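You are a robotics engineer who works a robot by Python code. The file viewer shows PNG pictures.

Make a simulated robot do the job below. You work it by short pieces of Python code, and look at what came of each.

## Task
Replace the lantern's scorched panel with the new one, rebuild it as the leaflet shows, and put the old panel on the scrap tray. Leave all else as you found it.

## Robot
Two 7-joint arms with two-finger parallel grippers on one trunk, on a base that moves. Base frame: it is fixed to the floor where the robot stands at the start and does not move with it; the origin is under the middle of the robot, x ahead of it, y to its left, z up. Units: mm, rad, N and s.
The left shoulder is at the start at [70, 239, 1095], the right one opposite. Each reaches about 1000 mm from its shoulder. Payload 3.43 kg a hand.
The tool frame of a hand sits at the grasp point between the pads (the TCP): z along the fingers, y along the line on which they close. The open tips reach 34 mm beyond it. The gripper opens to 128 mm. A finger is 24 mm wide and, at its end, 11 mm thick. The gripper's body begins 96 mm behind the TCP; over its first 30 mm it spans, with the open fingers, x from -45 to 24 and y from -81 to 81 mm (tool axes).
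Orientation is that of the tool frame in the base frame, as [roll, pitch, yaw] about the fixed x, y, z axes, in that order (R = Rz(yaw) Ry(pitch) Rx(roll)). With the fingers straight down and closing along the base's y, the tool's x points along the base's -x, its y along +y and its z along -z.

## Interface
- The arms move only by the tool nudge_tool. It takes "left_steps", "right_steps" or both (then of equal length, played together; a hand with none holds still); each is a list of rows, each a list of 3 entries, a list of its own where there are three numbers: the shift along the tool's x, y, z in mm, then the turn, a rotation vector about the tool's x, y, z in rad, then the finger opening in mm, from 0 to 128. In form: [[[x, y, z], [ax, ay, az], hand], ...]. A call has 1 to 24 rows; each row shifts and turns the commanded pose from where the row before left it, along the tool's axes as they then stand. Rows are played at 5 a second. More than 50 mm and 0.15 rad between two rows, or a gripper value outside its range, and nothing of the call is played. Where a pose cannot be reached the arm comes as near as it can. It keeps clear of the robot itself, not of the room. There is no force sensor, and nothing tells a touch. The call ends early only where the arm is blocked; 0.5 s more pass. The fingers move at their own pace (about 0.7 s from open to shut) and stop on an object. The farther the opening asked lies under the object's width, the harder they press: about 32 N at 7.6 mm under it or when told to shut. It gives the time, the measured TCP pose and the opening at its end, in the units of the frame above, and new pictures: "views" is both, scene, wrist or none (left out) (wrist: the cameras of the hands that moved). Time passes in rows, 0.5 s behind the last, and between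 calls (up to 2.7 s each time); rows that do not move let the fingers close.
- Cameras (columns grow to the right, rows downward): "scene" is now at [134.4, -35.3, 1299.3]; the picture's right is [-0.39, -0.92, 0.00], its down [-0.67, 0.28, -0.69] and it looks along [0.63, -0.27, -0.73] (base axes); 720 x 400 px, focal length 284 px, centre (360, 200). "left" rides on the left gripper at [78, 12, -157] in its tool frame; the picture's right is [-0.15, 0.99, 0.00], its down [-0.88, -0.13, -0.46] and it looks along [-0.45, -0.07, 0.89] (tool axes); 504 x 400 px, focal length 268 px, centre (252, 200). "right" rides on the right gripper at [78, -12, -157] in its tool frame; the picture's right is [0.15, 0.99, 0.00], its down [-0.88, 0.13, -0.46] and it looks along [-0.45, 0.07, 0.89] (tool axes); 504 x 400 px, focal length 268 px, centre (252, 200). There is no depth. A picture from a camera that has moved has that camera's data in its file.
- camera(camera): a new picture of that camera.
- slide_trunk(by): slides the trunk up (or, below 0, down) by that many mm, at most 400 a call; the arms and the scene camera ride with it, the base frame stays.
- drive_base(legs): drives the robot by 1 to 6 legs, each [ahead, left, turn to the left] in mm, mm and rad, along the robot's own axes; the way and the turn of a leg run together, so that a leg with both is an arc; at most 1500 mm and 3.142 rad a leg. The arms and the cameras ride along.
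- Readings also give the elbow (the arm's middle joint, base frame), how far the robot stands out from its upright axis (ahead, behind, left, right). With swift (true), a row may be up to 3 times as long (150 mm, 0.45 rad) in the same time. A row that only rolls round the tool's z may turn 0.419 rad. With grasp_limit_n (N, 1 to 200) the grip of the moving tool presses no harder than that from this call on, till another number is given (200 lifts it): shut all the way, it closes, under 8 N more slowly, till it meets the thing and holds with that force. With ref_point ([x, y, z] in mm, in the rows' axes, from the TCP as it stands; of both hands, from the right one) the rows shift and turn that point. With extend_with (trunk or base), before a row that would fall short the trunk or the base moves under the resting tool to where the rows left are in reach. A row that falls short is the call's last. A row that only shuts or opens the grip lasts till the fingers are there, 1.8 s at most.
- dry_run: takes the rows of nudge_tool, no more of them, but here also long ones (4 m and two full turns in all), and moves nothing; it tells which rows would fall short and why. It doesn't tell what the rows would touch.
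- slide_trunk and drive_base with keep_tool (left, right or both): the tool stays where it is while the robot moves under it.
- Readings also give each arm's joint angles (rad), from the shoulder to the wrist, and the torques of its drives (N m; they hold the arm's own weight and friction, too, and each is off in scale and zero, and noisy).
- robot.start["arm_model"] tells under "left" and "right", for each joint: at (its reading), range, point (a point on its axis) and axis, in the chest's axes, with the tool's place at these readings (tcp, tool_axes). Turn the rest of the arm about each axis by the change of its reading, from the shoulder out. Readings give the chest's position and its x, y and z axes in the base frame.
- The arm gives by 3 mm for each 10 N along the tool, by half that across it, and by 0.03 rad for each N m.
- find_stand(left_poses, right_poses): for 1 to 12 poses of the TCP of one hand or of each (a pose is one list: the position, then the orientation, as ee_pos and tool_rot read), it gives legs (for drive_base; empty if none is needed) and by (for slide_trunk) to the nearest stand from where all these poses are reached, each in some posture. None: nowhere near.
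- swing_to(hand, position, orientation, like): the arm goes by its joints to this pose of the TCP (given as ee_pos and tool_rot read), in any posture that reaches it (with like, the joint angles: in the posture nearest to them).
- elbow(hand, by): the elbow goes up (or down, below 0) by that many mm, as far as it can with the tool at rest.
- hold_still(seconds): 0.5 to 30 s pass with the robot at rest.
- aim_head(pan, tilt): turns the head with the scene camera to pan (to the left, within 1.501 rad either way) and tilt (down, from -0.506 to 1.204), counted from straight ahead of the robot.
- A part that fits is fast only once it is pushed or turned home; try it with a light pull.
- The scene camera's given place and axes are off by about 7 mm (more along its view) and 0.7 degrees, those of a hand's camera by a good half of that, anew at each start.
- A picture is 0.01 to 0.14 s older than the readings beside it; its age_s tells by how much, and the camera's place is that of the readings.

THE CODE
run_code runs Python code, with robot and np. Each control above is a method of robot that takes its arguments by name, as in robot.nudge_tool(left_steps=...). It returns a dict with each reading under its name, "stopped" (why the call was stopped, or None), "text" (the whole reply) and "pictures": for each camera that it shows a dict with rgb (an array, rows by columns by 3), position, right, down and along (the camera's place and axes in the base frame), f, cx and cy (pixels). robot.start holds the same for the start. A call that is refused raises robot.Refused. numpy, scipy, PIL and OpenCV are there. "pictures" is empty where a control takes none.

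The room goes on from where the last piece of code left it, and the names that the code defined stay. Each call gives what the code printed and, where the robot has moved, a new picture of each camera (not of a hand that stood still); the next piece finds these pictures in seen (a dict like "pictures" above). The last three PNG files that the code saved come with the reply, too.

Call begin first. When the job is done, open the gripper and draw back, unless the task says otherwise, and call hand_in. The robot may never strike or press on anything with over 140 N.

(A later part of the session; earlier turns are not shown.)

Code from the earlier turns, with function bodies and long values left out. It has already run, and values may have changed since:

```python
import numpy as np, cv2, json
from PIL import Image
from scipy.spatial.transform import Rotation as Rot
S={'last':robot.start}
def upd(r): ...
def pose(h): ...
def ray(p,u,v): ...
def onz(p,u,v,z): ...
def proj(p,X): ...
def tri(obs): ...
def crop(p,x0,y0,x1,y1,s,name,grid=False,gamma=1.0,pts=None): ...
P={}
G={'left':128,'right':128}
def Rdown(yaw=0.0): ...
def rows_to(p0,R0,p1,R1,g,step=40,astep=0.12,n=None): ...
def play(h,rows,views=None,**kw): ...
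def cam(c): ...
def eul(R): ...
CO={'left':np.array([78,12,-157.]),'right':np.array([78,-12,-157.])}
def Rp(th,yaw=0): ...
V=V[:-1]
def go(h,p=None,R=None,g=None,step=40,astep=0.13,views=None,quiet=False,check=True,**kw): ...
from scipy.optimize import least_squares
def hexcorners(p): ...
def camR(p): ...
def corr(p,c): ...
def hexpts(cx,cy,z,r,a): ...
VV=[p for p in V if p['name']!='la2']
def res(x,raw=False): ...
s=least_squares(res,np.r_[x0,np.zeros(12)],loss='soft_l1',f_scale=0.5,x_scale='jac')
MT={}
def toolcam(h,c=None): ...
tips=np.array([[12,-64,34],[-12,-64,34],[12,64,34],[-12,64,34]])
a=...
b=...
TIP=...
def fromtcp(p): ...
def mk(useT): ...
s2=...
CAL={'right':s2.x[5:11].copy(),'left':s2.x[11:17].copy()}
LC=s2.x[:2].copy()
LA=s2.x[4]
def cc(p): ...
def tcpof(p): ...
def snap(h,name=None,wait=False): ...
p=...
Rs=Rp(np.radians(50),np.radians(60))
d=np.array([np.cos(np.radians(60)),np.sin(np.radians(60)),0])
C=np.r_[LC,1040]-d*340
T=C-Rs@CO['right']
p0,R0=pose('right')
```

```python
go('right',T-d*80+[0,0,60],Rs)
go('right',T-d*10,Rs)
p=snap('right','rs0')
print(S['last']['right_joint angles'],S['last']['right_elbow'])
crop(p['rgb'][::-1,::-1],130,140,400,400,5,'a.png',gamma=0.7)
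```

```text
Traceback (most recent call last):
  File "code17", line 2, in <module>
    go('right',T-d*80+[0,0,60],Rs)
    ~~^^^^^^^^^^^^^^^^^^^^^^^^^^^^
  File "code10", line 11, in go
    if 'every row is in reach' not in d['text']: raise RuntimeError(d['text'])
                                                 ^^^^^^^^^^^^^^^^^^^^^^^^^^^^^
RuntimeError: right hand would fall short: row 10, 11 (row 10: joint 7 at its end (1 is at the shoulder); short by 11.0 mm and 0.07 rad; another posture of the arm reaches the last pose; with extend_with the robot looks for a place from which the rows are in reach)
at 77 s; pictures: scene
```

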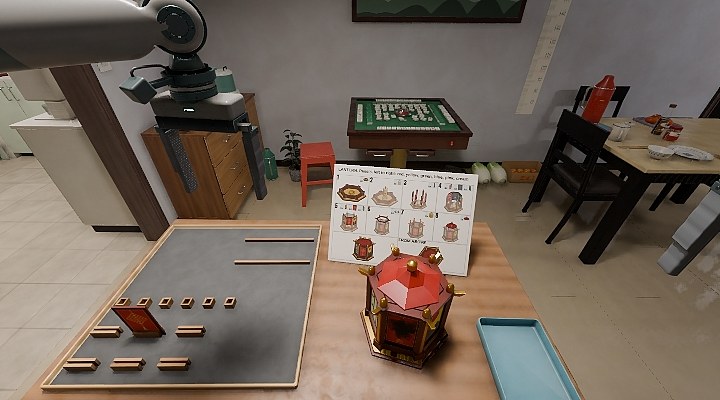

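```python
ya=np.radians(60)
go('right',[480,-380,1180],Rdown(ya-np.pi))
Rs=Rp(np.radians(-80),ya-np.pi)
d=np.array([np.cos(ya),np.sin(ya),0])
T=np.r_[LC,990]-d*185
go('right',T-d*40+[0,0,60],Rs)
go('right',T,Rs)
p=snap('right','rs0')
print(S['last']['right_joint angles'],S['last']['right_elbow'],p['position'])
crop(p,120,60,380,280,5,'a.png',gamma=0.7,grid=True)
```

```text
right at [ 479.8 -379.9 1181.2] err [-0.2  0.1  1.2] rot err [-0.001 -0.     0.004] w 128.1
right at [ 470.5 -224.9 1048.8] err [ 3.  -0.5 -1.2] rot err [-0.002 -0.    -0.01 ] w 128.1
right at [ 486.9 -187.5  991.1] err [-0.6  2.2  1.1] rot err [ 0.012 -0.008  0.   ] w 128.1
[0.503, 1.25, -1.101, 2.211, 0.258, 0.129, -2.438] [161.0, -634.6, 1136.1] [ 412.066 -303.866 1095.223]
at 86 s; pictures: scene, right, a.png
```

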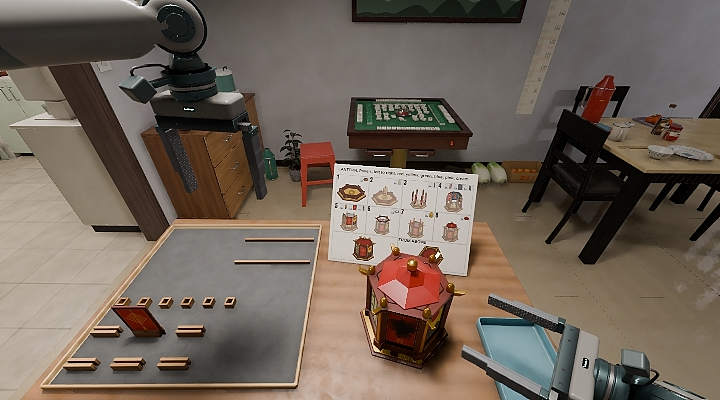

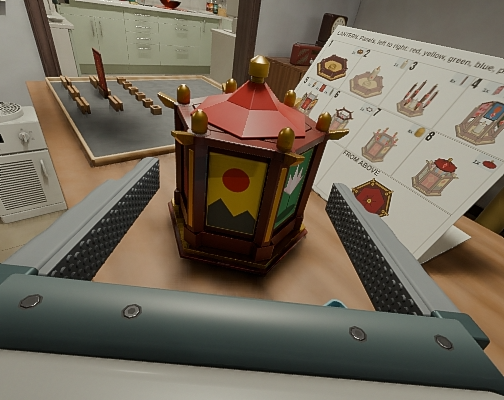

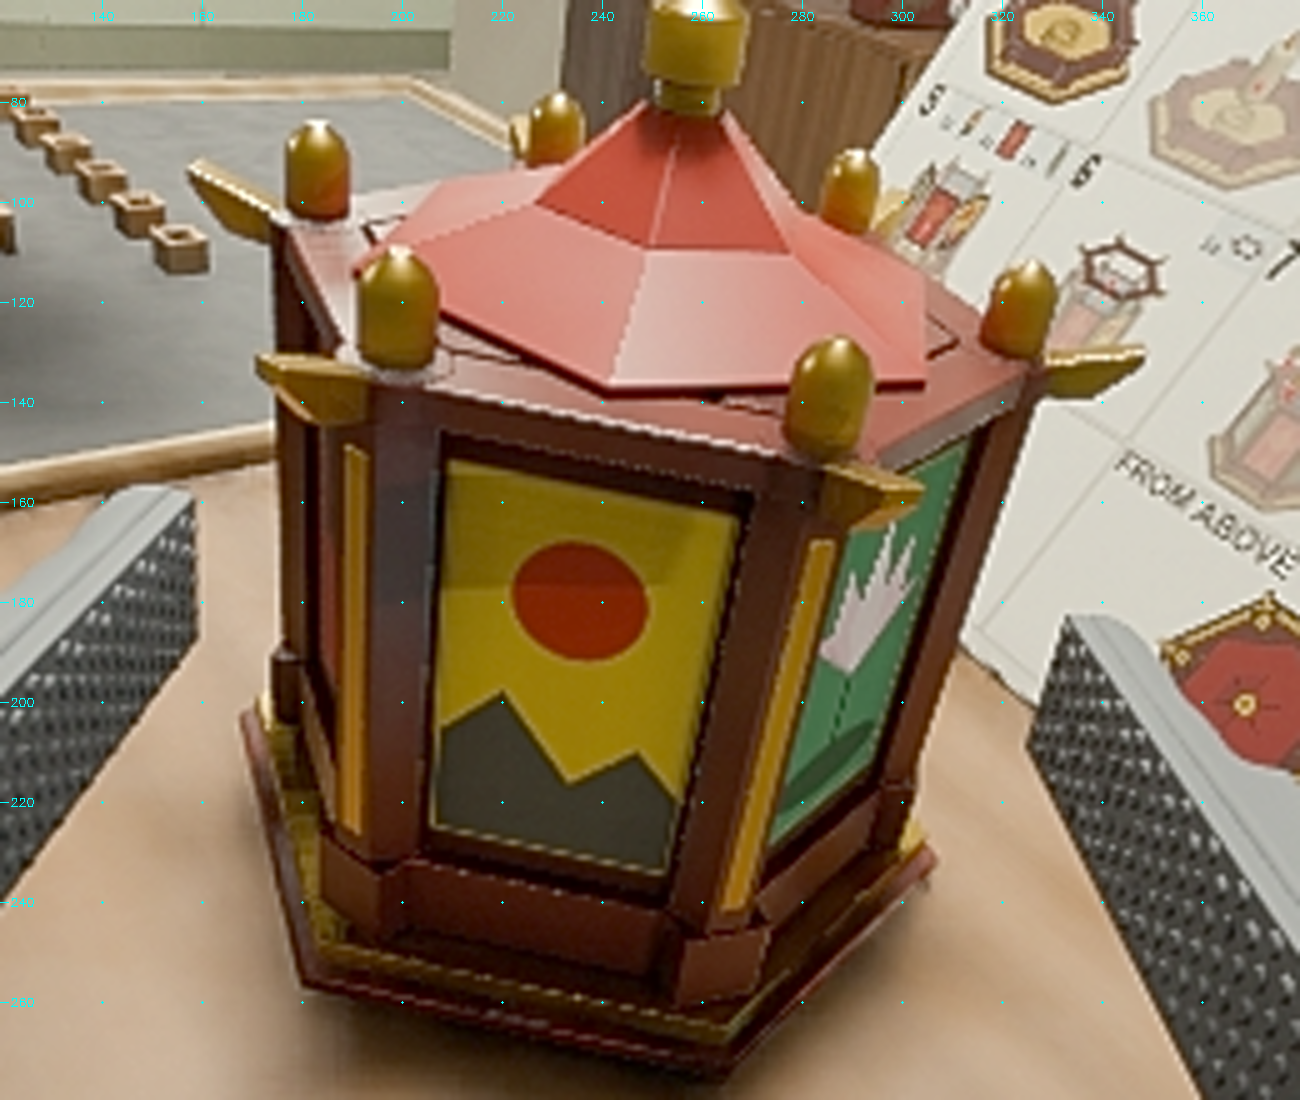

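```python
p=P['rs0']
ap=np.array([(199.5,108.5),(287.7,126.5),(326.1,111.1),(291.1,88.7),(231.5,77.7),(183.3,83.1)])
w=np.array([onz(p,u,v,1005) for u,v in ap])[:,:2]-LC
ang=np.arctan2(w[:,1],w[:,0]);k=np.round((ang-LA-np.pi/6)/(np.pi/3)).astype(int)%6
print(k,np.linalg.norm(w,axis=1))
f=lambda x:(proj(p,hexpts(x[0],x[1],x[2],x[3],x[4]+np.pi/6))[k]-ap).ravel()
s=least_squares(lambda x:f(np.r_[LC,x]),[1005,85,LA]);print(s.x,s.fun)
s3=least_squares(lambda x:f(np.r_[x[:3],s.x[1],x[3]]),[*LC,1005,LA]);print(s3.x,s3.fun)
# roof corners in side view
H=hexpts(*LC,984.6,74.85,LA);print(proj(p,H))
def zat(p,u,v,xy):
    o,dd=ray(p,u,v);t=((np.array(xy)-o[:2])@dd[:2])/(dd[:2]@dd[:2]);return o+t*dd
crop(p,235,45,285,95,16,'a.png',grid=5,gamma=.8)
A=hexpts(*LC,s.x[0],s.x[1],s.x[2]+np.pi/6)
Image.fromarray(np.hstack([crop(P[n],150,0,360,210,4,None,pts=proj(P[n],np.vstack([A,A-[0,0,22]]))) for n in('ra7','la4')])).save('b.png')
```

```text
[3 4 5 0 1 2] [ 75.01   73.591  89.514 111.421 112.1    96.285]
[1010.482   84.814   -0.123] [ 0.574 -0.046  0.868 -0.777  0.832  0.044  0.955  0.884  0.463  0.438  0.466  0.504]
[ 579.41   -28.987 1010.432   -0.121] [-0.118 -0.118  0.163 -0.911  0.113 -0.101  0.275  0.771 -0.208  0.354 -0.231  0.441]
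[[303.595 119.373]
 [259.023 102.506]
 [208.145 100.86 ]
 [189.491 118.615]
 [240.505 143.14 ]
 [304.482 141.233]]
at 86 s; pictures: a.png, b.png
```

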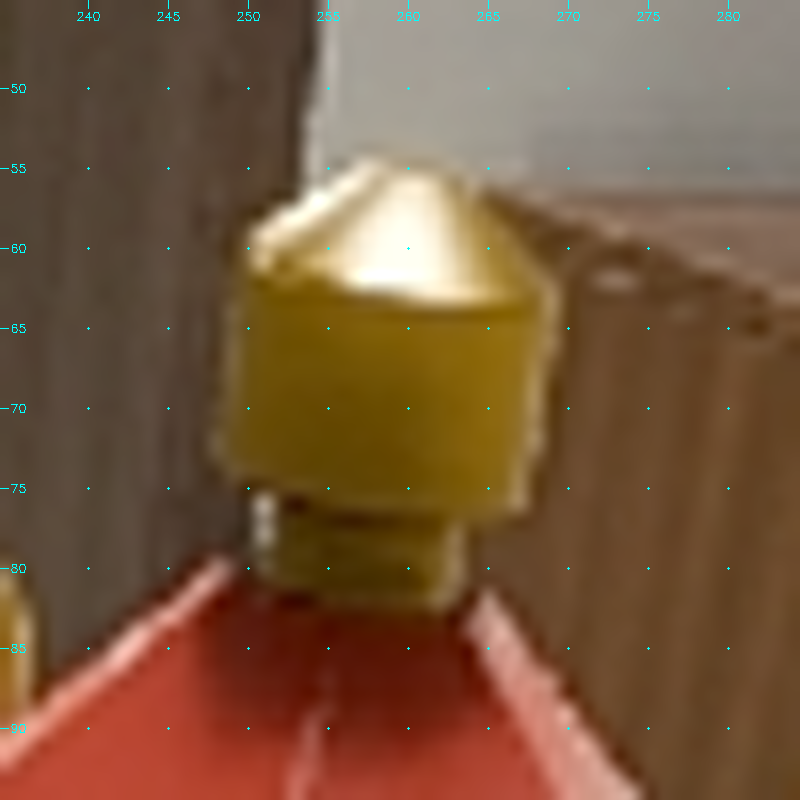

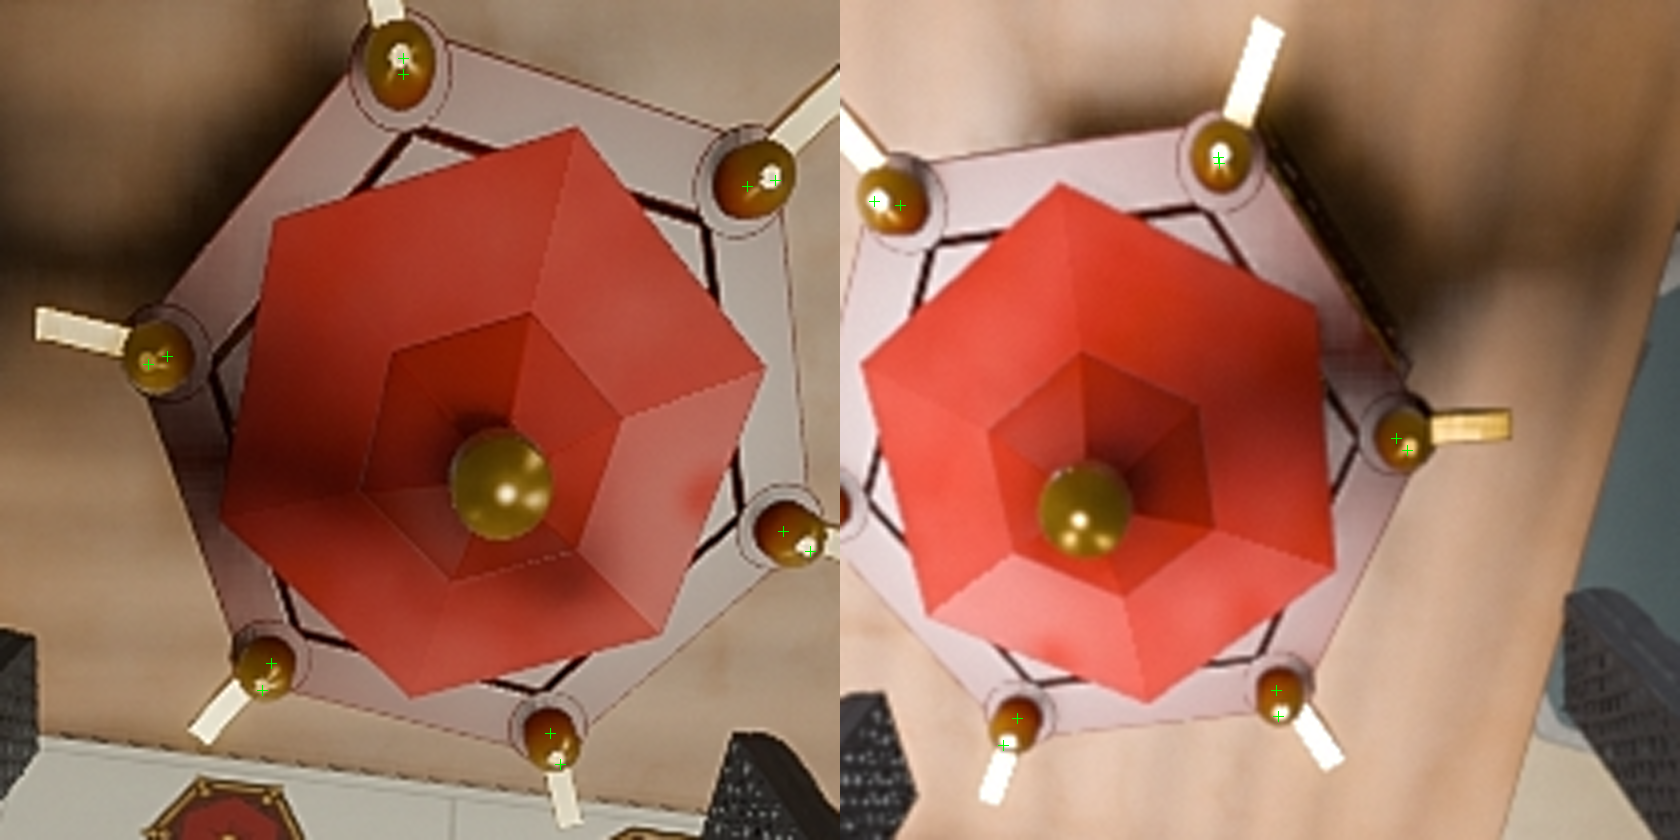

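```python
go('right',T+[0,0,-45],Rs); snap('right','rs1')
Rs2=Rp(np.radians(-50),np.radians(80)-np.pi); d2=np.array([np.cos(np.radians(80)),np.sin(np.radians(80)),0])
go('right',T+[0,0,50]-d*20,Rs)
go('right',np.r_[LC,1060]-d2*170,Rs2); snap('right','rs2')
Image.fromarray(np.hstack([crop(P[n],140,0,370,280,3.5,None,gamma=.7,grid=True) for n in('rs1','rs2')])).save('a.png')
for n in('r0','r1','r2','r3'):P[n]['hand']='right';P[n]['name']=n
for n in('l0','l1'):P[n]['hand']='left';P[n]['name']=n
RAW=[P[n] for n in('r0','r1','r2','r3','l0','l1')]+V+[P[n]['raw'] for n in('rs0','rs1','rs2')]
# gripper mask
def gmask(h):
    m=np.full((400,504),255,np.uint8)
    if h=='right': poly=[(0,255),(140,150),(166,150),(166,192),(100,275),(370,305),(318,210),(328,176),(350,178),(470,305),(504,330),(504,400),(0,400)]
    else: poly=[(0,305),(145,168),(165,166),(175,200),(130,272),(380,242),(325,182),(325,141),(350,141),(465,230),(504,250),(504,400),(0,400)]
    cv2.fillPoly(m,[np.array(poly)],0);return m
sift=cv2.SIFT_create(contrastThreshold=0.015)
F=[]
for p in RAW:
    g=cv2.cvtColor(p['rgb'],cv2.COLOR_RGB2GRAY);g=cv2.resize(g,None,fx=2,fy=2,interpolation=cv2.INTER_CUBIC)
    kp,de=sift.detectAndCompute(g,cv2.resize(gmask(p['hand']),None,fx=2,fy=2))
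    F.append(((np.array([k.pt for k in kp])-0.25+0.5)/2-0.5,de))
def rays(p,uv):
    d=np.array(p['along'])+np.outer((uv[:,0]-p['cx'])/p['f'],p['right'])+np.outer((uv[:,1]-p['cy'])/p['f'],p['down'])
    return d/np.linalg.norm(d,axis=1)[:,None]
def epi(pa,pb,ua,ub):
    da,db=rays(pa,ua),rays(pb,ub);b=pb['position']-pa['position']
    na=np.cross(b,da);nb=np.cross(b,db)
    return np.einsum('ij,ij->i',na,db)/np.sqrt((na**2).sum(1)+(nb**2).sum(1))*267.6
bf=cv2.BFMatcher();M=[]
for i in range(len(RAW)):
    for j in range(i+1,len(RAW)):
        mm=[a for a,b in bf.knnMatch(F[i][1],F[j][1],k=2) if a.distance<0.7*b.distance]
        if len(mm)<5 or np.linalg.norm(RAW[i]['position']-RAW[j]['position'])<30:continue
        ua=F[i][0][[a.queryIdx for a in mm]];ub=F[j][0][[a.trainIdx for a in mm]]
        e=epi(cc(RAW[i]),cc(RAW[j]),ua,ub);ok=np.abs(e)<3.5
        if ok.sum()>=6:M.append((i,j,ua[ok],ub[ok]))
print(len(M),sum(len(m[2]) for m in M))
print({RAW[k]['name']:sum(len(m[2]) for m in M if k in m[:2]) for k in range(len(RAW))})
```

```text
right at [ 487.  -190.8  946. ] err [-0.5 -1.1  1. ] rot err [-0.006  0.007  0.002] w 128.1
right at [ 476.5 -205.6 1039.2] err [-1.   1.5 -0.8] rot err [-0.002 -0.003 -0.001] w 128.1
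right at [ 551.  -198.4 1060.1] err [ 0.5 -1.5  0.1] rot err [0.004 0.003 0.005] w 128.1
200 13392
{'r0': 0, 'r1': 2277, 'r2': 2036, 'r3': 1780, 'l0': 984, 'l1': 66, 'ra0': 1263, 'ra1': 1394, 'ra2': 1408, 'ra3': 1058, 'ra4': 1001, 'ra5': 253, 'ra6': 1659, 'ra7': 1364, 'la0': 786, 'la1': 1021, 'la2': 884, 'la3': 1136, 'la4': 1373, 'la6': 1375, 'rs0': 1427, 'rs1': 1180, 'rs2': 1059}
at 90 s; pictures: scene, right, a.png
```

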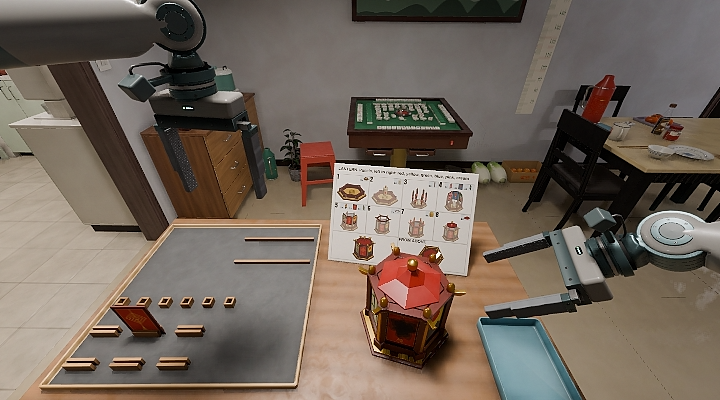

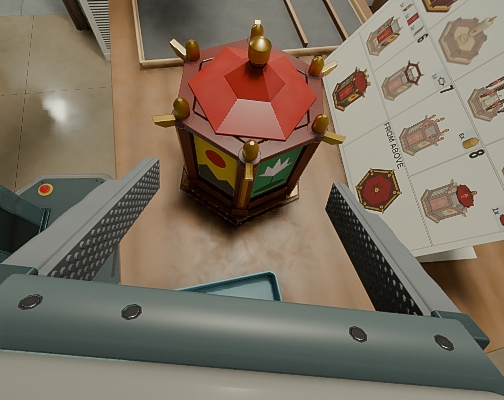

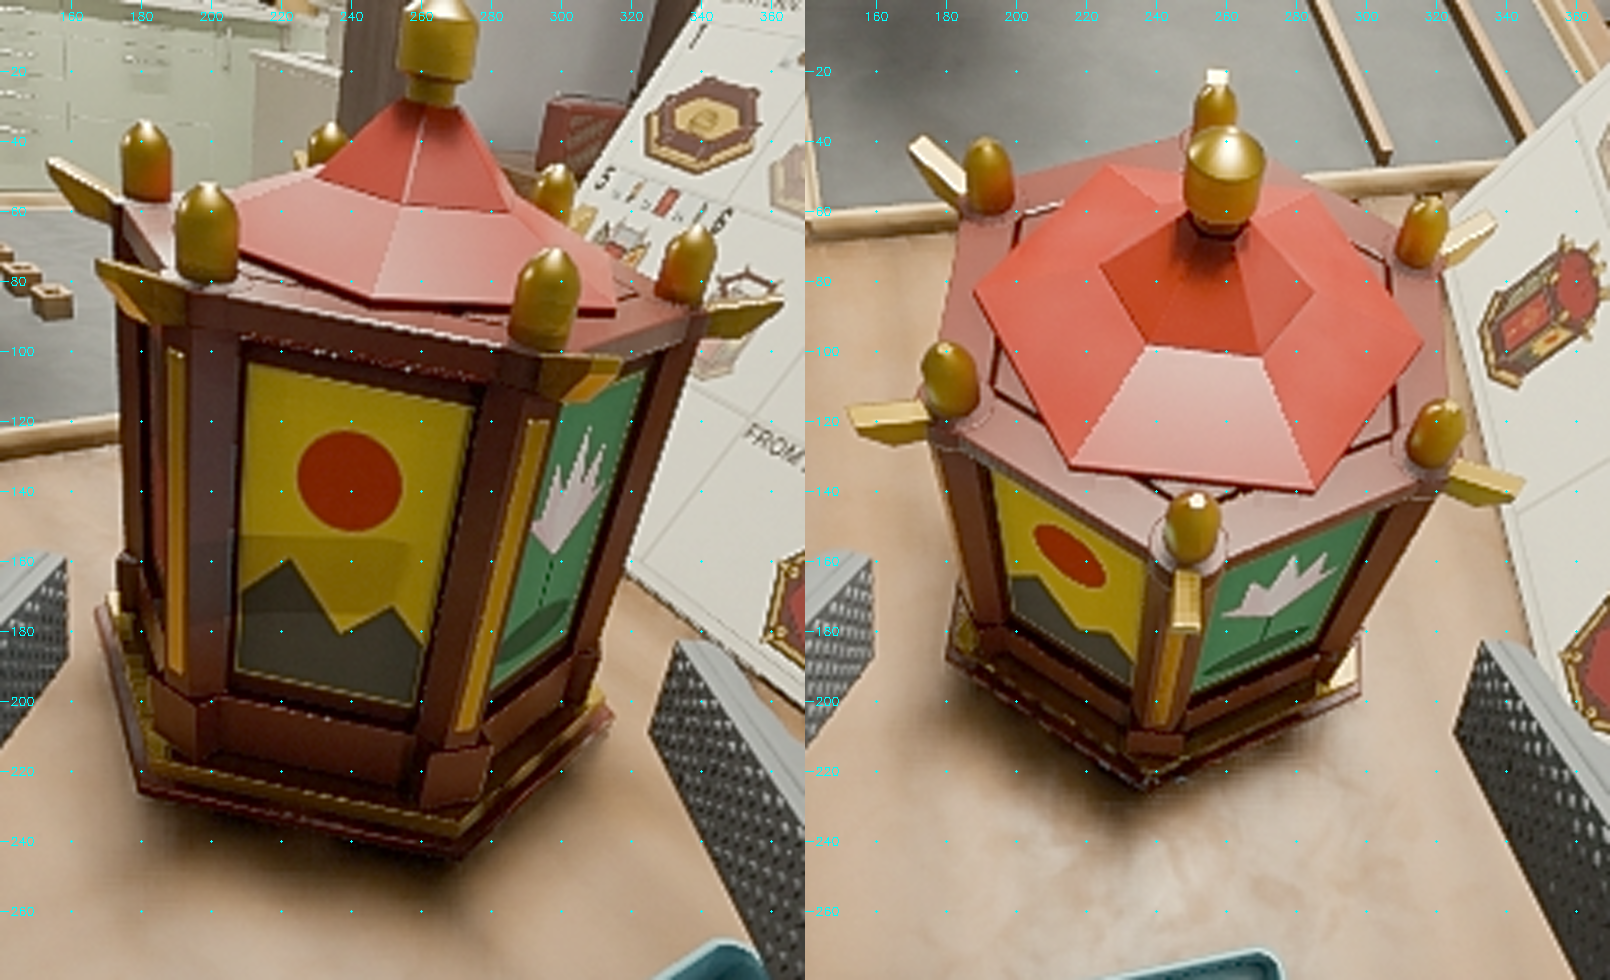

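```python
idx={p['name']:i for i,p in enumerate(RAW)}
OBS=[(idx[p['name']],np.arange(6),p['hexo']) for p in VV if p['name']!='ra2']
c2=lambda X,Y,x0=140,y0=0,s=3.5,off=0:(x0+(X-off)/s-.5,y0+Y/s-.5)
def assign(n,uv):
    uv=np.array(uv);H=proj(P[n],hexpts(*LC,990,74,LA));k=[np.argmin(np.linalg.norm(H-q,axis=1)) for q in uv];return (idx[n],np.array(k),uv)
OBS+=[assign('rs2',[c2(*q,off=805) for q in((1072,465),(1314,488),(1422,342),(975,291),(1110,165))]),assign('rs1',[c2(372,298),c2(614,310)]),assign('rs0',[(240.5,136.5),(304,135.3)])]
rng=np.random.default_rng(0)
MS=[]
for i,j,ua,ub in M:
    k=rng.permutation(len(ua))[:40];MS.append((i,j,ua[k],ub[k]))
N=len(RAW)
def resj(x,raw=False):
    W=[corr(corr(p,x[19+6*i:25+6*i]),x[5:11] if p['hand']=='right' else x[11:17]) for i,p in enumerate(RAW)]
    H=hexpts(*x[:5])
    o=[(proj(W[i],H[k])-uv).ravel() for i,k,uv in OBS]
    e=np.concatenate([epi(W[i],W[j],ua,ub) for i,j,ua,ub in MS])
    w,hw=x[17],x[18]
    tp=np.array([[w,-hw,34],[-w,-hw,34],[w,hw,34],[-w,hw,34]])
    t=[(proj(toolcam('right',x[5:11]),tp)-TIP['right']).ravel(),(proj(toolcam('left',x[11:17]),tp)-TIP['left']).ravel()]
    if raw:return o,e,t
    pr=np.r_[x[5:8]/4,x[8:11]/0.007,x[11:14]/4,x[14:17]/0.007,(hw-64)/1,(x[19:].reshape(-1,6)/[.5,.5,.5,.0015,.0015,.0015]).ravel()]*0.3
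    return np.r_[np.concatenate(o),e*0.6,np.concatenate(t)*0.7,pr]
import time;t0=time.time()
sj=least_squares(resj,np.r_[s2.x,np.zeros(6*N)],loss='soft_l1',f_scale=0.4,x_scale='jac',max_nfev=15)
print(time.time()-t0,sj.x[:19].round(4).tolist())
o,e,t=resj(sj.x,True);print(np.median(np.abs(e)),[round(float(np.abs(a).mean()),2) for a in o],np.round(t,1))
for i,p in enumerate(RAW):
    v=sj.x[19+6*i:25+6*i];print(p['name'],(camR(p)@v[:3]).round(2),(camR(p)@v[3:]*1000).round(1))
```

```text
73.32102751731873 [579.3845, -29.5316, 990.1318, 73.4536, -0.1233, 5.019, -5.0046, 2.8876, 0.0018, 0.001, 0.0034, 2.0974, 1.6484, -1.2167, -0.0059, 0.0089, 0.0017, 11.4417, 64.998]
0.11877115876271388 [0.09, 0.22, 0.12, 0.05, 0.14, 0.04, 0.14, 0.08, 0.14, 0.12, 0.08, 0.11, 0.46, 0.46, 0.16] [[ 0.3  0.4 -0.1 -0.6 -0.  -0.4  0.2  0.3]
 [-0.3 -0.2  0.   0.1 -0.3 -0.2 -0.1 -0.5]]
r0 [-0.  0. -0.] [ 0. -0.  0.]
r1 [ 0.39 -0.   -0.14] [ 0.3  0.4 -0.7]
r2 [-0.25  0.07  0.61] [-2.8  1.6 -1.5]
r3 [-0.14 -0.35  0.2 ] [0.  0.5 0.2]
l0 [-0.09  0.06 -0.24] [ 0.8 -1.2  3. ]
l1 [ 1.07 -0.06  0.59] [ 3.4 -7.7 -6.8]
ra0 [ 0.51 -0.26 -0.8 ] [ 0.8 -1.  -0.3]
ra1 [0.32 0.26 0.58] [-1.3  1.7 -0.1]
ra2 [-0.12 -0.56  0.64] [-0.4  3.2  0.9]
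ra3 [-0.43 -0.16 -0.3 ] [ 1.7 -1.7  1.1]
ra4 [-0.31 -0.61 -0.89] [ 0.6 -0.8  0.1]
ra5 [-0.17  0.39  0.05] [0.2 0.1 1.8]
ra6 [-0.62  1.1  -0.84] [-0.3 -0.7 -0.6]
ra7 [-0.59 -0.    0.52] [1.3 0.5 0.9]
la0 [ 0.63 -0.   -0.36] [-0.   1.   0.5]
la1 [-0.16  0.54 -0.97] [-1.2 -3.1  0.8]
la2 [0.99 0.42 1.35] [-0.3  1.4 -0.6]
la3 [-0.75  0.56 -0.21] [ 1.3 -0.9  0.7]
la4 [-0.27 -0.11  0.97] [-0.6 -0.5 -1.5]
la6 [ 0.53 -0.03  0.13] [-0.8 -0.1 -0.1]
rs0 [ 1.    0.56 -0.66] [0.5 0.6 0.4]
rs1 [-0.31 -0.59  0.18] [-0.8  2.   0.4]
rs2 [-0.41 -0.37 -0.48] [-1.9  0.8 -0.8]
at 90 s; pictures: none, as the robot has not moved
```

```python
CAL={'right':sj.x[5:11].copy(),'left':sj.x[11:17].copy()}
LC=sj.x[:2].copy();LA=sj.x[4]
for i,p in enumerate(RAW):
    q=cc(corr(p,sj.x[19+6*i:25+6*i]));q['raw']=p;P[p['name']]=q
p=P['rs0']
k=np.array([3,4,5,0,1,2])
ap1=np.array([c2(*q,off=0) for q in((208,181),(557,247),(700,223),(558,163),(329,120),(144,119))])
f=lambda x:np.r_[(proj(P['rs0'],hexpts(x[0],x[1],x[2],x[3],x[4]+np.pi/6))[k]-ap).ravel(),(proj(P['rs1'],hexpts(x[0],x[1],x[2],x[3],x[4]+np.pi/6))[k]-ap1).ravel()]
s=least_squares(f,[*LC,1005,85,LA]);print(s.x,s.fun)
s=least_squares(lambda x:f(np.r_[LC,x]),[1005,85,LA]);print(s.x,s.fun)
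A=hexpts(*LC,s.x[0],s.x[1],LA+np.pi/6);print(A)
print('knob',[zat(p,*uv,LC) for uv in((259.5,54.5),(249.5,60),(268.8,62.5),(248.2,73.5),(267,75.5),(250.5,79.5),(263,81.5))])
print('cap3',[zat(p,*uv,A[3,:2]) for uv in((199.5,108.5),(191.1,119),(207.1,120),(191.1,129.5),(206.3,131))])
print('cap3 rs1',[zat(P['rs1'],*c2(*uv),A[3,:2]) for uv in((208,181),(175,220),(239,222),(176,275),(238,278))])
# base plate corners at table
for n,uv in(('rs1',c2(460,860)),('rs1',c2(141,795)),('rs0',(120+725/5-.5,60+1080/5-.5))):
    o,dd=ray(P[n],*uv)
    for kk in(3,4):
        a=LA+np.pi/6+kk*np.pi/3;nn=np.array([-np.sin(a),np.cos(a)]);t=((LC-o[:2])@nn)/(dd[:2]@nn);X=o+t*dd;print(n,kk,X,np.linalg.norm(X[:2]-LC))
print(tri([(P['r2'],*(504-1-(130+1178/5-.5),400-1-(140+998/5-.5))),(P['ra7'],155.5,184)]))
```

```text
[ 578.419  -31.479 1009.852   83.971   -0.12 ] [-0.248  0.332  0.291 -0.512  0.242 -0.225  0.257  0.321 -0.421 -0.073 -0.547  0.383 -0.03   0.122 -0.094 -0.465 -0.345 -0.532  0.395  0.012  0.256
  0.468  0.313  0.457]
[1009.434   84.539   -0.12 ] [-0.412  0.137  0.165 -0.717  0.117 -0.406  0.123  0.165 -0.573 -0.224 -0.72   0.215 -0.203  0.255 -0.297 -0.345 -0.555 -0.444  0.209  0.087  0.083
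  0.55   0.142  0.562]
[[ 657.24     3.415 1009.434]
 [ 589.78    54.366 1009.434]
 [ 511.924   21.42  1009.434]
 [ 501.529  -62.478 1009.434]
 [ 568.989 -113.43  1009.434]
 [ 646.845  -80.483 1009.434]]
knob [array([ 579.004,  -29.301, 1053.183]), array([ 570.517,  -24.511, 1046.483]), array([ 588.274,  -35.36 , 1047.222]), array([ 570.891,  -24.708, 1033.104]), array([ 588.571,  -35.569, 1034.264]), array([ 573.849,  -26.311, 1027.375]), array([ 585.847,  -33.684, 1027.465])]
cap3 [array([ 502.074,  -62.68 , 1009.526]), array([494.904, -60.243, 998.814]), array([509.016, -65.506, 999.211]), array([495.004, -60.273, 988.289]), array([508.759, -65.393, 987.988])]
cap3 rs1 [array([ 501.875,  -62.603, 1009.605]), array([ 494.534,  -60.197, 1000.301]), array([ 508.953,  -65.401, 1001.516]), array([494.715, -60.25 , 987.691]), array([509.156, -65.488, 988.529])]
rs1 3 [722.139  30.878 586.79 ] 155.0104156886504
rs1 4 [ 565.753 -139.55   824.751] 110.85989226675255
rs1 3 [477.78  -72.528 823.604] 110.32724718596184
rs1 4 [655.159 582.028 171.415] 616.2362322828035
rs0 3 [727.444  33.123 534.304] 160.77037249803737
rs0 4 [ 565.758 -139.511  822.927] 110.82028827120145
(array([ 733.355, -185.042,  886.972]), [array([ 1.3, -1.6]), array([-0.8,  0.8])])
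at 90 s; pictures: none, as the robot has not moved
```

```python
CAPXY=A[:,:2].copy(); ZT=824
pl=snap('left','l2')
for nm,uv in dict(trayFR=(155,23),trayBR=(243,252),rail1a=(230,189),rail1b=(329,162),rail2a=(243,224),rail2b=(335,201),sock=(297,100),slot=(323,43)).items(): print(nm,onz(pl,*uv,838))
# right hand as the observer
go('right',np.r_[LC,1040]-d*215,Rs)
go('right',np.r_[LC,975]-d*200,Rs)
go('left',[*LC,1200],Rdown(0),g=60)
go('left',[*LC,1110],Rdown(0))
def relpose_roof(p):
    hx=hexcorners(p)
    w=np.array([onz(p,u,v,990.1) for u,v in hx])
    s=least_squares(lambda x:np.array([(lambda H:H[np.argmin(np.linalg.norm(H-q,axis=1))]-q)(proj(p,hexpts(x[0],x[1],x[2],73.45,x[3]))) for q in hx]).ravel(),[*LC,990,LA])
    return s.x,np.abs(s.fun).max()
p=snap('left','l3');crop(p,100,60,400,300,4,'a.png',pts=proj(p,[[*LC,1053],[*LC,1040]]))
for st in ([0,0,0],[0,0,0],[1,0,0],[1,0,0],[-1,0,0],[-1,0,0],[0,1,0],[0,1,0],[0,-1,0],[0,-1,0]):
    r=upd(robot.nudge_tool(left_steps=[[st,[0,0,0],60]]))
    q=snap('left');print(st,r['left_ee_pos'],q['raw']['tcp'].round(1),r['left_joint angles'])
    S.setdefault('test',[]).append(q)
```

```text
trayFR [402.294 189.026 838.   ]
trayBR [912.933 262.153 838.   ]
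rail1a [731.229 260.775 838.   ]
rail1b [698.044 483.956 838.   ]
rail2a [828.366 275.403 838.   ]
rail2b [796.266 497.133 838.   ]
sock [561.668 423.258 838.   ]
slot [472.455 474.951 838.   ]
right at [ 473.5 -215.4 1039.2] err [ 1.6  0.3 -0.8] rot err [-0.003  0.    -0.003] w 128.1
right at [ 477.1 -203.3  975.4] err [-2.3 -0.6  0.4] rot err [ 0.002 -0.002  0.001] w 128.1
left at [ 580.7  -32.5 1200. ] err [ 1.3 -3.   0. ] rot err [ 0.001 -0.001  0.006] w 59.8
left at [ 579.7  -26.3 1109.7] err [ 0.3  3.2 -0.3] rot err [ 0.001 -0.    -0.004] w 59.8
[0, 0, 0] [579.9, -26.1, 1109.6] [ 579.8  -27.5 1110.4] [2.005, 0.166, -1.974, 1.637, 1.998, -1.243, 1.309]
[0, 0, 0] [579.9, -26.2, 1109.6] [ 579.8  -27.6 1110.4] [2.005, 0.166, -1.974, 1.637, 1.998, -1.243, 1.309]
[1, 0, 0] [577.9, -27.3, 1109.9] [ 578.4  -27.7 1109.9] [2.005, 0.166, -1.974, 1.639, 1.998, -1.243, 1.312]
[1, 0, 0] [577.6, -26.6, 1110.7] [ 577.3  -27.5 1110. ] [2.007, 0.166, -1.974, 1.644, 1.997, -1.243, 1.316]
[-1, 0, 0] [577.5, -26.8, 1110.6] [ 577.2  -27.8 1110. ] [2.005, 0.166, -1.974, 1.642, 1.997, -1.243, 1.316]
[-1, 0, 0] [578.3, -27.1, 1109.0] [ 578.6  -29.  1110.3] [2.005, 0.164, -1.972, 1.639, 1.998, -1.244, 1.312]
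[0, 1, 0] [578.4, -27.1, 1109.0] [ 578.6  -28.9 1110.3] [2.005, 0.164, -1.972, 1.639, 1.997, -1.244, 1.312]
[0, 1, 0] [578.2, -25.7, 1109.8] [ 577.2  -27.3 1110.1] [2.005, 0.168, -1.972, 1.641, 1.997, -1.244, 1.312]
[0, -1, 0] [578.3, -25.5, 1109.9] [ 577.3  -27.1 1110.2] [2.005, 0.168, -1.972, 1.642, 1.997, -1.244, 1.312]
[0, -1, 0] [578.1, -25.9, 1110.1] [ 577.6  -28.9 1110.4] [2.004, 0.166, -1.972, 1.637, 1.997, -1.244, 1.311]
at 102 s; pictures: scene, right, left, a.png
```

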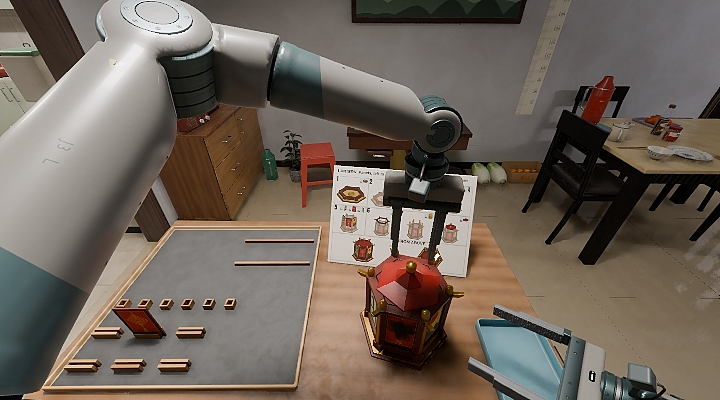

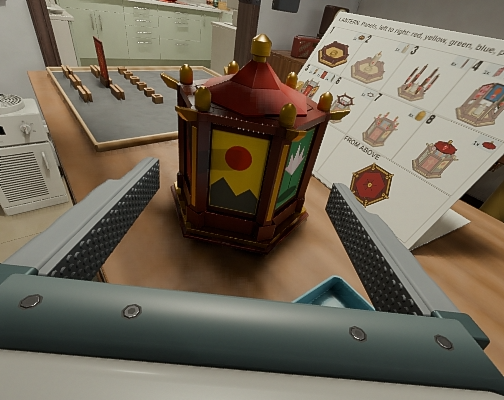

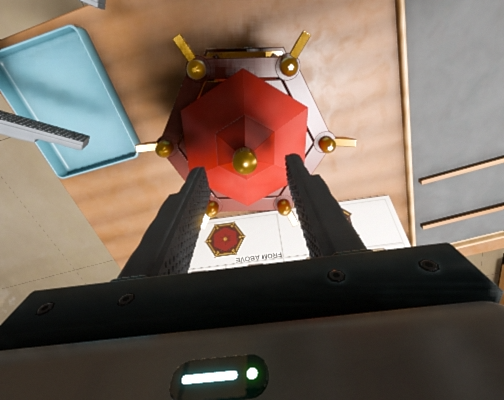

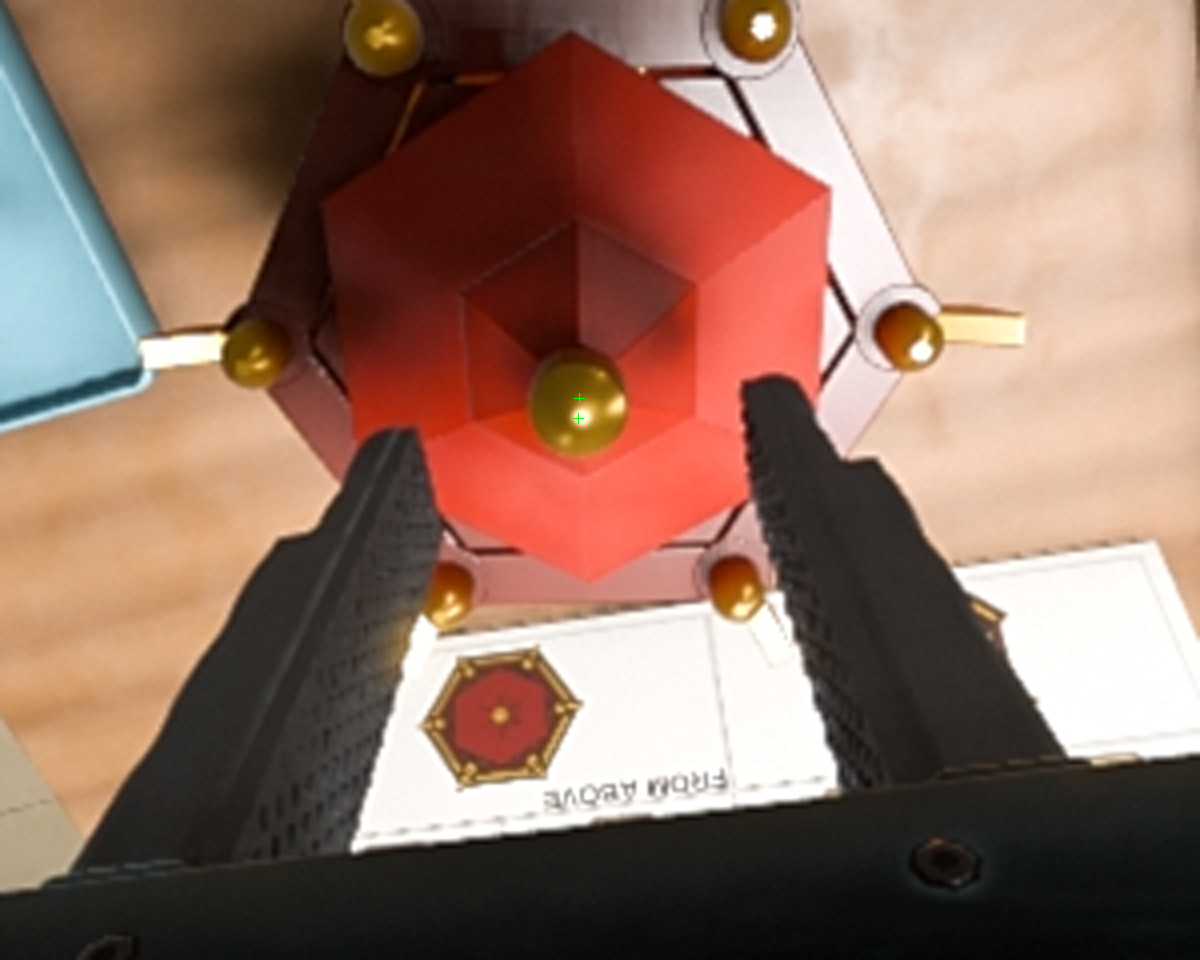

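```python
def shift(a,b,box):
    x0,y0,x1,y1=box
    A=cv2.cvtColor(a['rgb'],cv2.COLOR_RGB2GRAY).astype(np.float32);B=cv2.cvtColor(b['rgb'],cv2.COLOR_RGB2GRAY).astype(np.float32)
    W=np.array([[1,0,x0],[0,1,y0]],np.float32)
    c,W=cv2.findTransformECC(A[y0:y1,x0:x1].copy(),B,W,cv2.MOTION_TRANSLATION,(3,100,1e-5),None,3)
    return W[:,2]-[x0,y0],c
for q in S['test']: print(shift(P['l3'],q,(210,120,280,180)))
def meas(h):
    p=cam(h);p['hand']=h;t,R=tcpof(p);t2,R2=pose(h)
    return (t+t2)/2,Rot.from_matrix([R,R2]).mean().as_matrix()
CMD={h:meas(h) for h in('left','right')}
def blend(h,gain):
    t,R=meas(h);p,Rc=CMD[h]
    CMD[h]=(p+gain*(t-p),Rot.from_rotvec(gain*Rot.from_matrix(R@Rc.T).as_rotvec()).as_matrix()@Rc)
    return t,R
def go(h,p=None,R=None,g=None,step=40,astep=0.13,views=None,quiet=False,check=True,gain=0.3,**kw):
    p0,R0=CMD[h]
    p=p0.copy() if p is None else np.array(p,float)
    if R is None:R=R0
    if g is not None: G[h]=g
    rows=rows_to(p0,R0,p,R,G[h],step,astep)
    if check and (np.linalg.norm(p-p0)>30 or Rot.from_matrix(R@R0.T).magnitude()>0.1):
        d=robot.dry_run(**{h+'_steps':rows_to(p0,R0,p,R,G[h],n=min(len(rows),24))})
        if 'every row is in reach' not in d['text']: raise RuntimeError(d['text'])
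    r=play(h,rows,views,**kw)
    CMD[h]=(p,R)
    t,R1=blend(h,1.0 if r.get('stopped') else gain)
    if not quiet: print(h,'at',t.round(1),'err',np.round(t-p,1),'rot',np.round(Rot.from_matrix(R1@R.T).as_rotvec()*1000).astype(int),'w',r[h+'_gripper_width'])
    if r.get('stopped'): raise RuntimeError('stopped: '+r['text'])
    return r
def rel(h,dp,**kw):
    kw.setdefault('gain',0)
    return go(h,CMD[h][0]+np.array(dp,float),**kw)
def fine(h,p,R,tol=0.7,n=3,quiet=False):
    for i in range(n):
        t,R1=blend(h,1.0)
        e=np.array(p)-t;er=Rot.from_matrix(R@R1.T).magnitude()
        if np.abs(e).max()<tol and er<0.006:break
        go(h,p,R,gain=0,quiet=True)
    t,R1=blend(h,1.0)
    if not quiet:print(h,'fine',i,t.round(1),'err',(t-p).round(1),np.round(Rot.from_matrix(R1@R.T).as_rotvec()*1000).astype(int))
def grip(h,g,**kw):
    G[h]=g
    r=upd(robot.nudge_tool(**{h+'_steps':[[[0,0,0],[0,0,0],float(g)]]},**kw))
    print(h,'width',r[h+'_gripper_width'],'pos',r[h+'_ee_pos']);return r
go('left',[*LC,1066],Rdown(0),g=44,step=15)
fine('left',[*LC,1066],Rdown(0))
p=snap('left','l4');q=snap('right','r4')
Image.fromarray(np.hstack([crop(p,180,110,320,250,6,None,pts=proj(p,[[*LC,1053]])),crop(q,190,0,330,140,6,None,gamma=.7)])).save('a.png')
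```

```text
(array([-0.296, -0.207]), 0.9987451048644171)
(array([-0.236, -0.147]), 0.9992691683110827)
(array([0.176, 0.593]), 0.9989408982133439)
(array([0.395, 1.81 ]), 0.9977816345731156)
(array([0.682, 1.859]), 0.9982859496024723)
(array([0.588, 0.732]), 0.9982841300586263)
(array([0.543, 0.564]), 0.9987887364648508)
(array([-0.594,  0.877]), 0.9986223207789516)
(array([-0.952,  0.793]), 0.9979930962532336)
(array([0.182, 0.311]), 0.9985496296954344)
left at [ 579.3  -30.8 1066.3] err [-0.  -1.2  0.3] rot [ 2  2 -4] w 44.3
left fine 2 [ 578.9  -29.6 1065.6] err [-0.5 -0.1 -0.4] [ 5  5 -4]
at 105 s; pictures: scene, left, a.png
```

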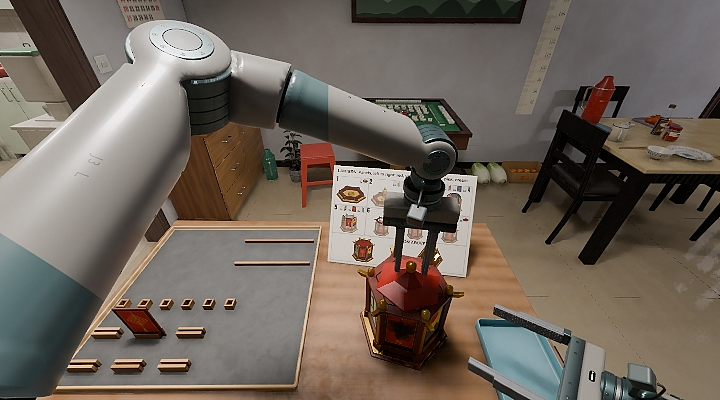

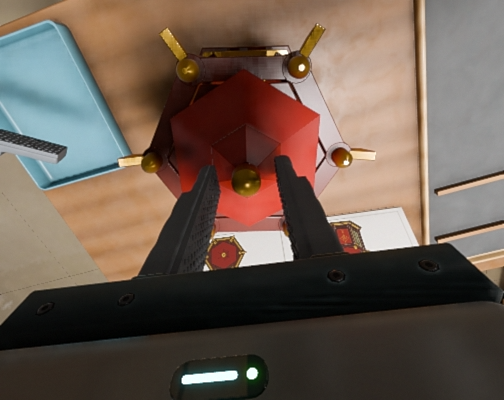

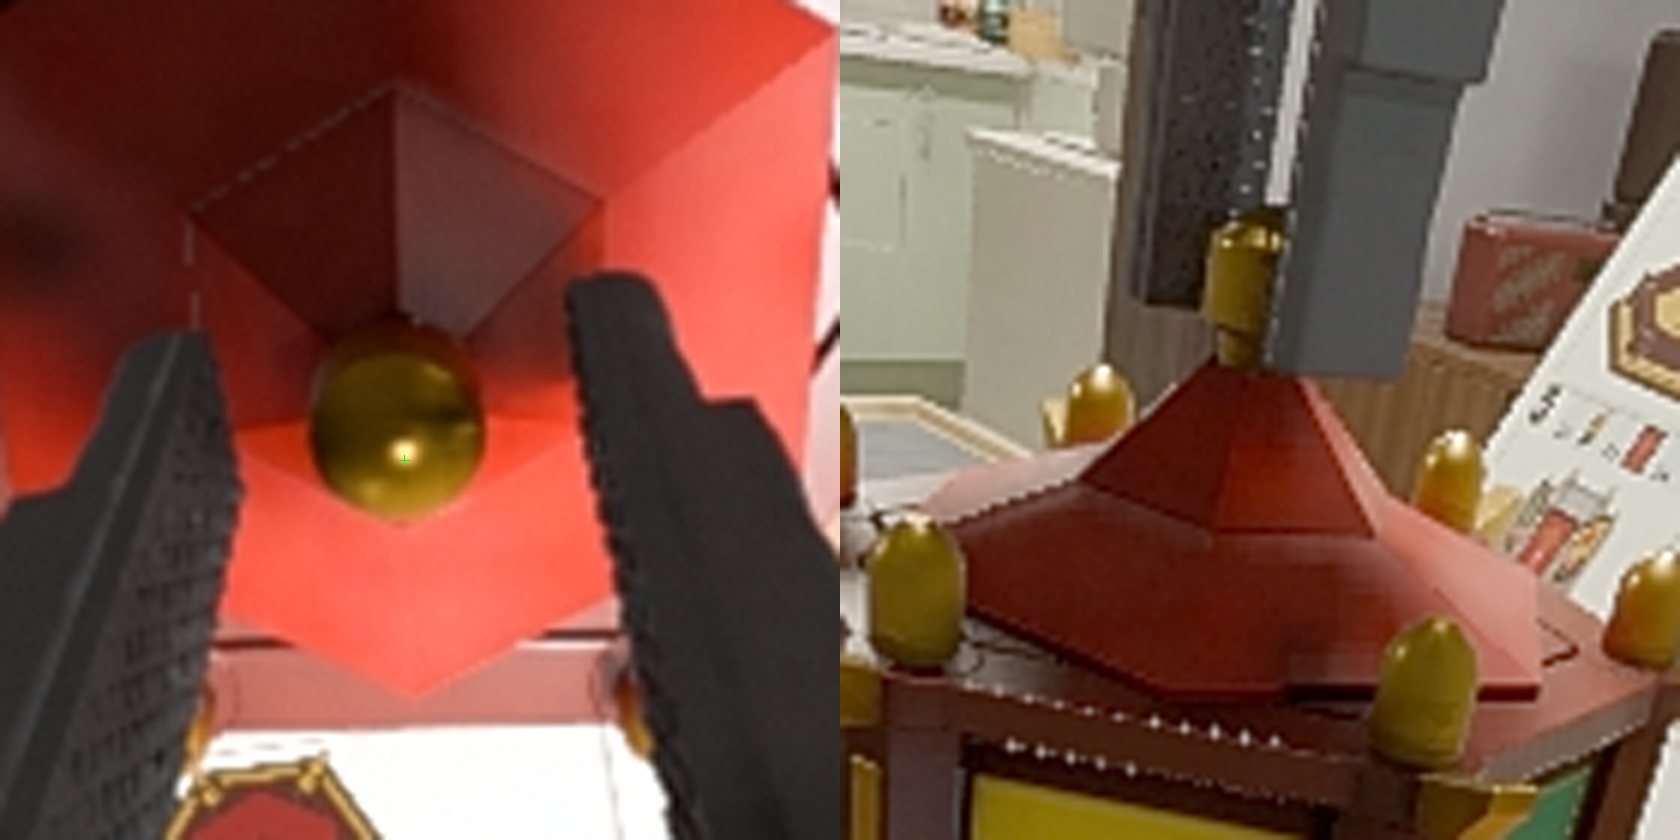

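```python
grip('left',0,grasp_limit_n=25)
ROOFGRASP=meas('left');print(ROOFGRASP[0],Rot.from_matrix(ROOFGRASP[1]@Rdown().T).as_rotvec())
p=snap('left','l_roofheld0');q0=snap('right','r5')
rel('left',[0,0,10],step=2.5)
q=snap('right','r6');p=snap('left','l_roofheld1')
print(shift(q0,q,(200,150,280,230)),S['last']['left_joint torques'])
Image.fromarray(np.hstack([crop(q0,150,0,360,260,4,None,gamma=.7),crop(q,150,0,360,260,4,None,gamma=.7)])).save('a.png')
```

```text
left width 20.9 pos [578.5, -29.0, 1066.4]
[ 579.002  -29.901 1065.815] [ 0.     0.005 -0.003]
left at [ 578.7  -30.2 1076. ] err [-0.2 -0.6  0.3] rot [-4  3  0] w 20.9
(array([0.041, 0.14 ]), 0.998411693279235) [28.44, 2.1, 11.75, -1.59, 0.49, -0.34, -0.16]
at 107 s; pictures: scene, left, a.png
```

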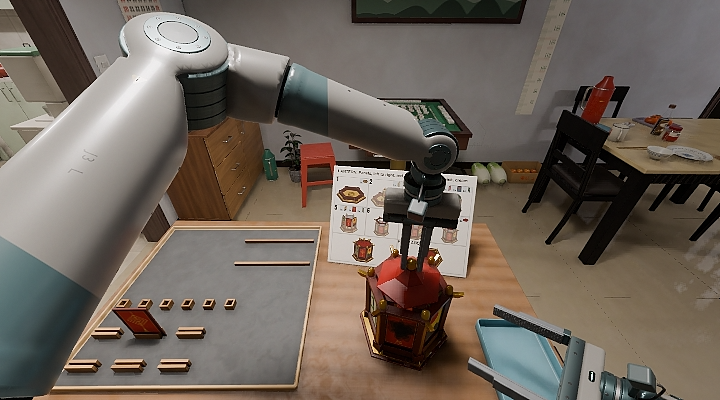

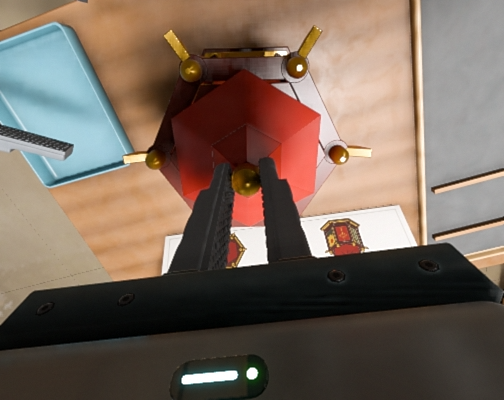

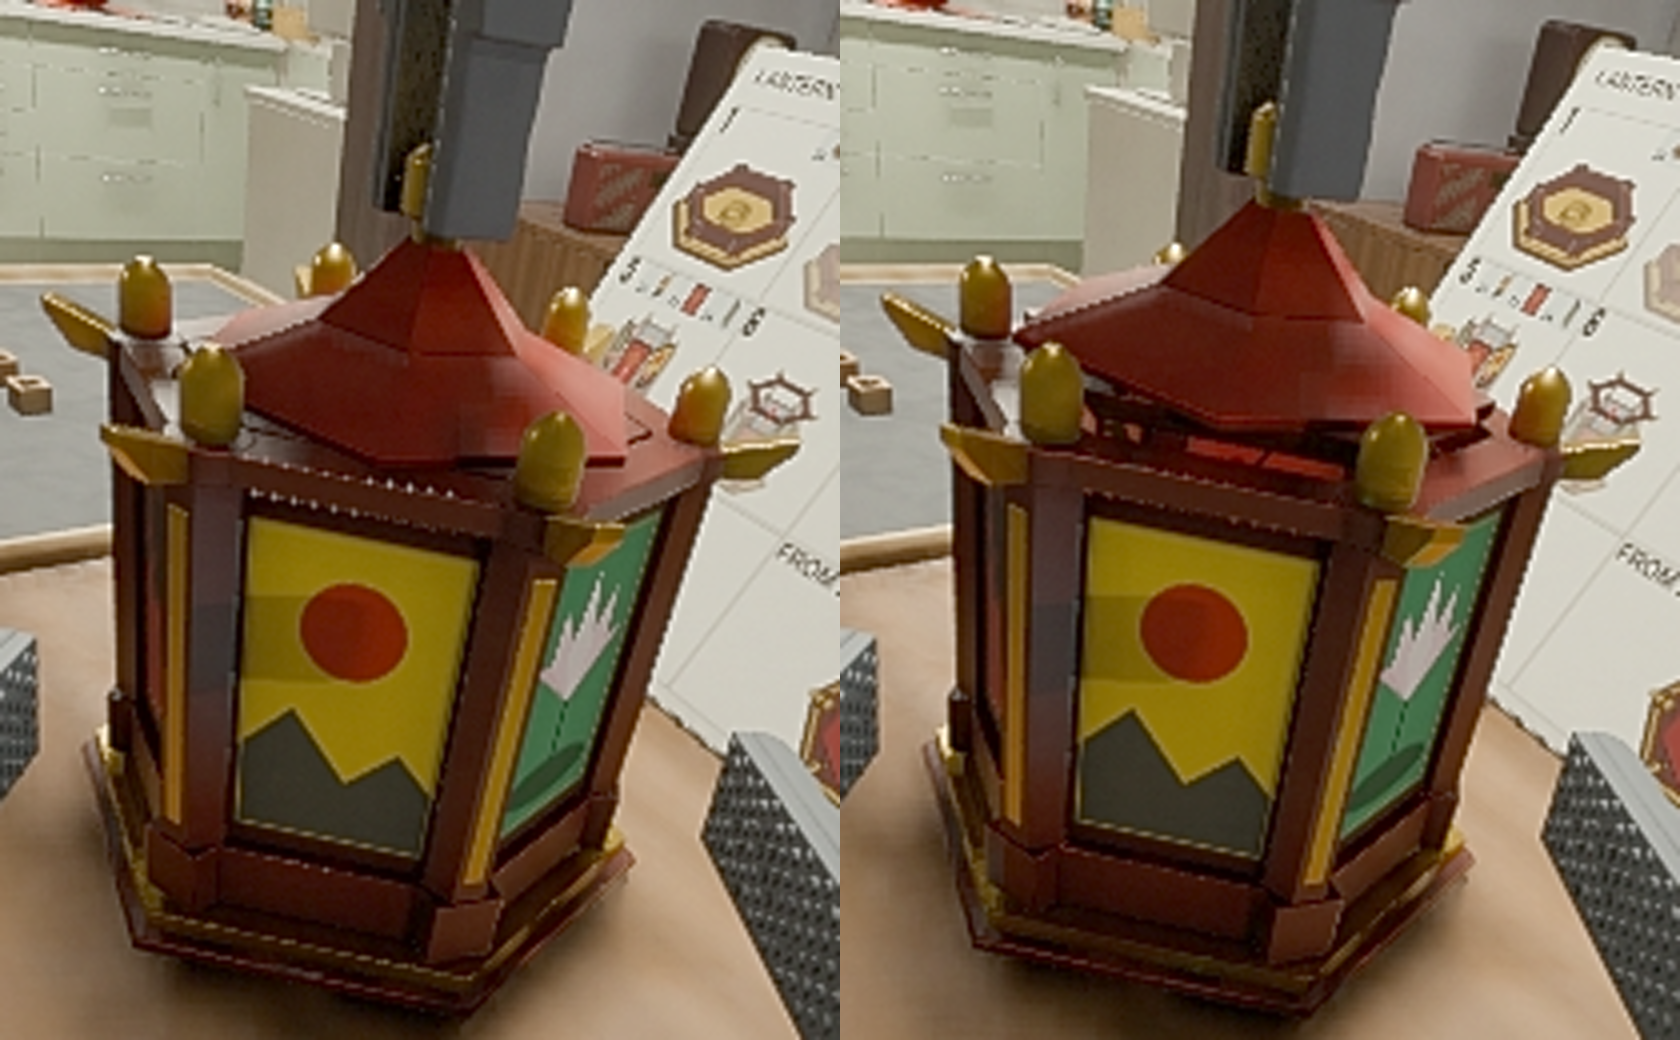

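```python
rel('left',[0,0,45],step=8)
q=snap('right','r7');p=snap('left','l_roofheld2')
print(shift(P['l_roofheld0'],p,(215,125,280,160)))
crop(q,150,0,360,140,7,'a.png',gamma=.7,grid=True)
```

```text
left at [ 578.6  -28.8 1120.3] err [-0.3  0.8 -0.3] rot [-2  1  1] w 20.9
(array([-0.002, -0.112]), 0.9954012594346398)
at 109 s; pictures: scene, left, a.png
```

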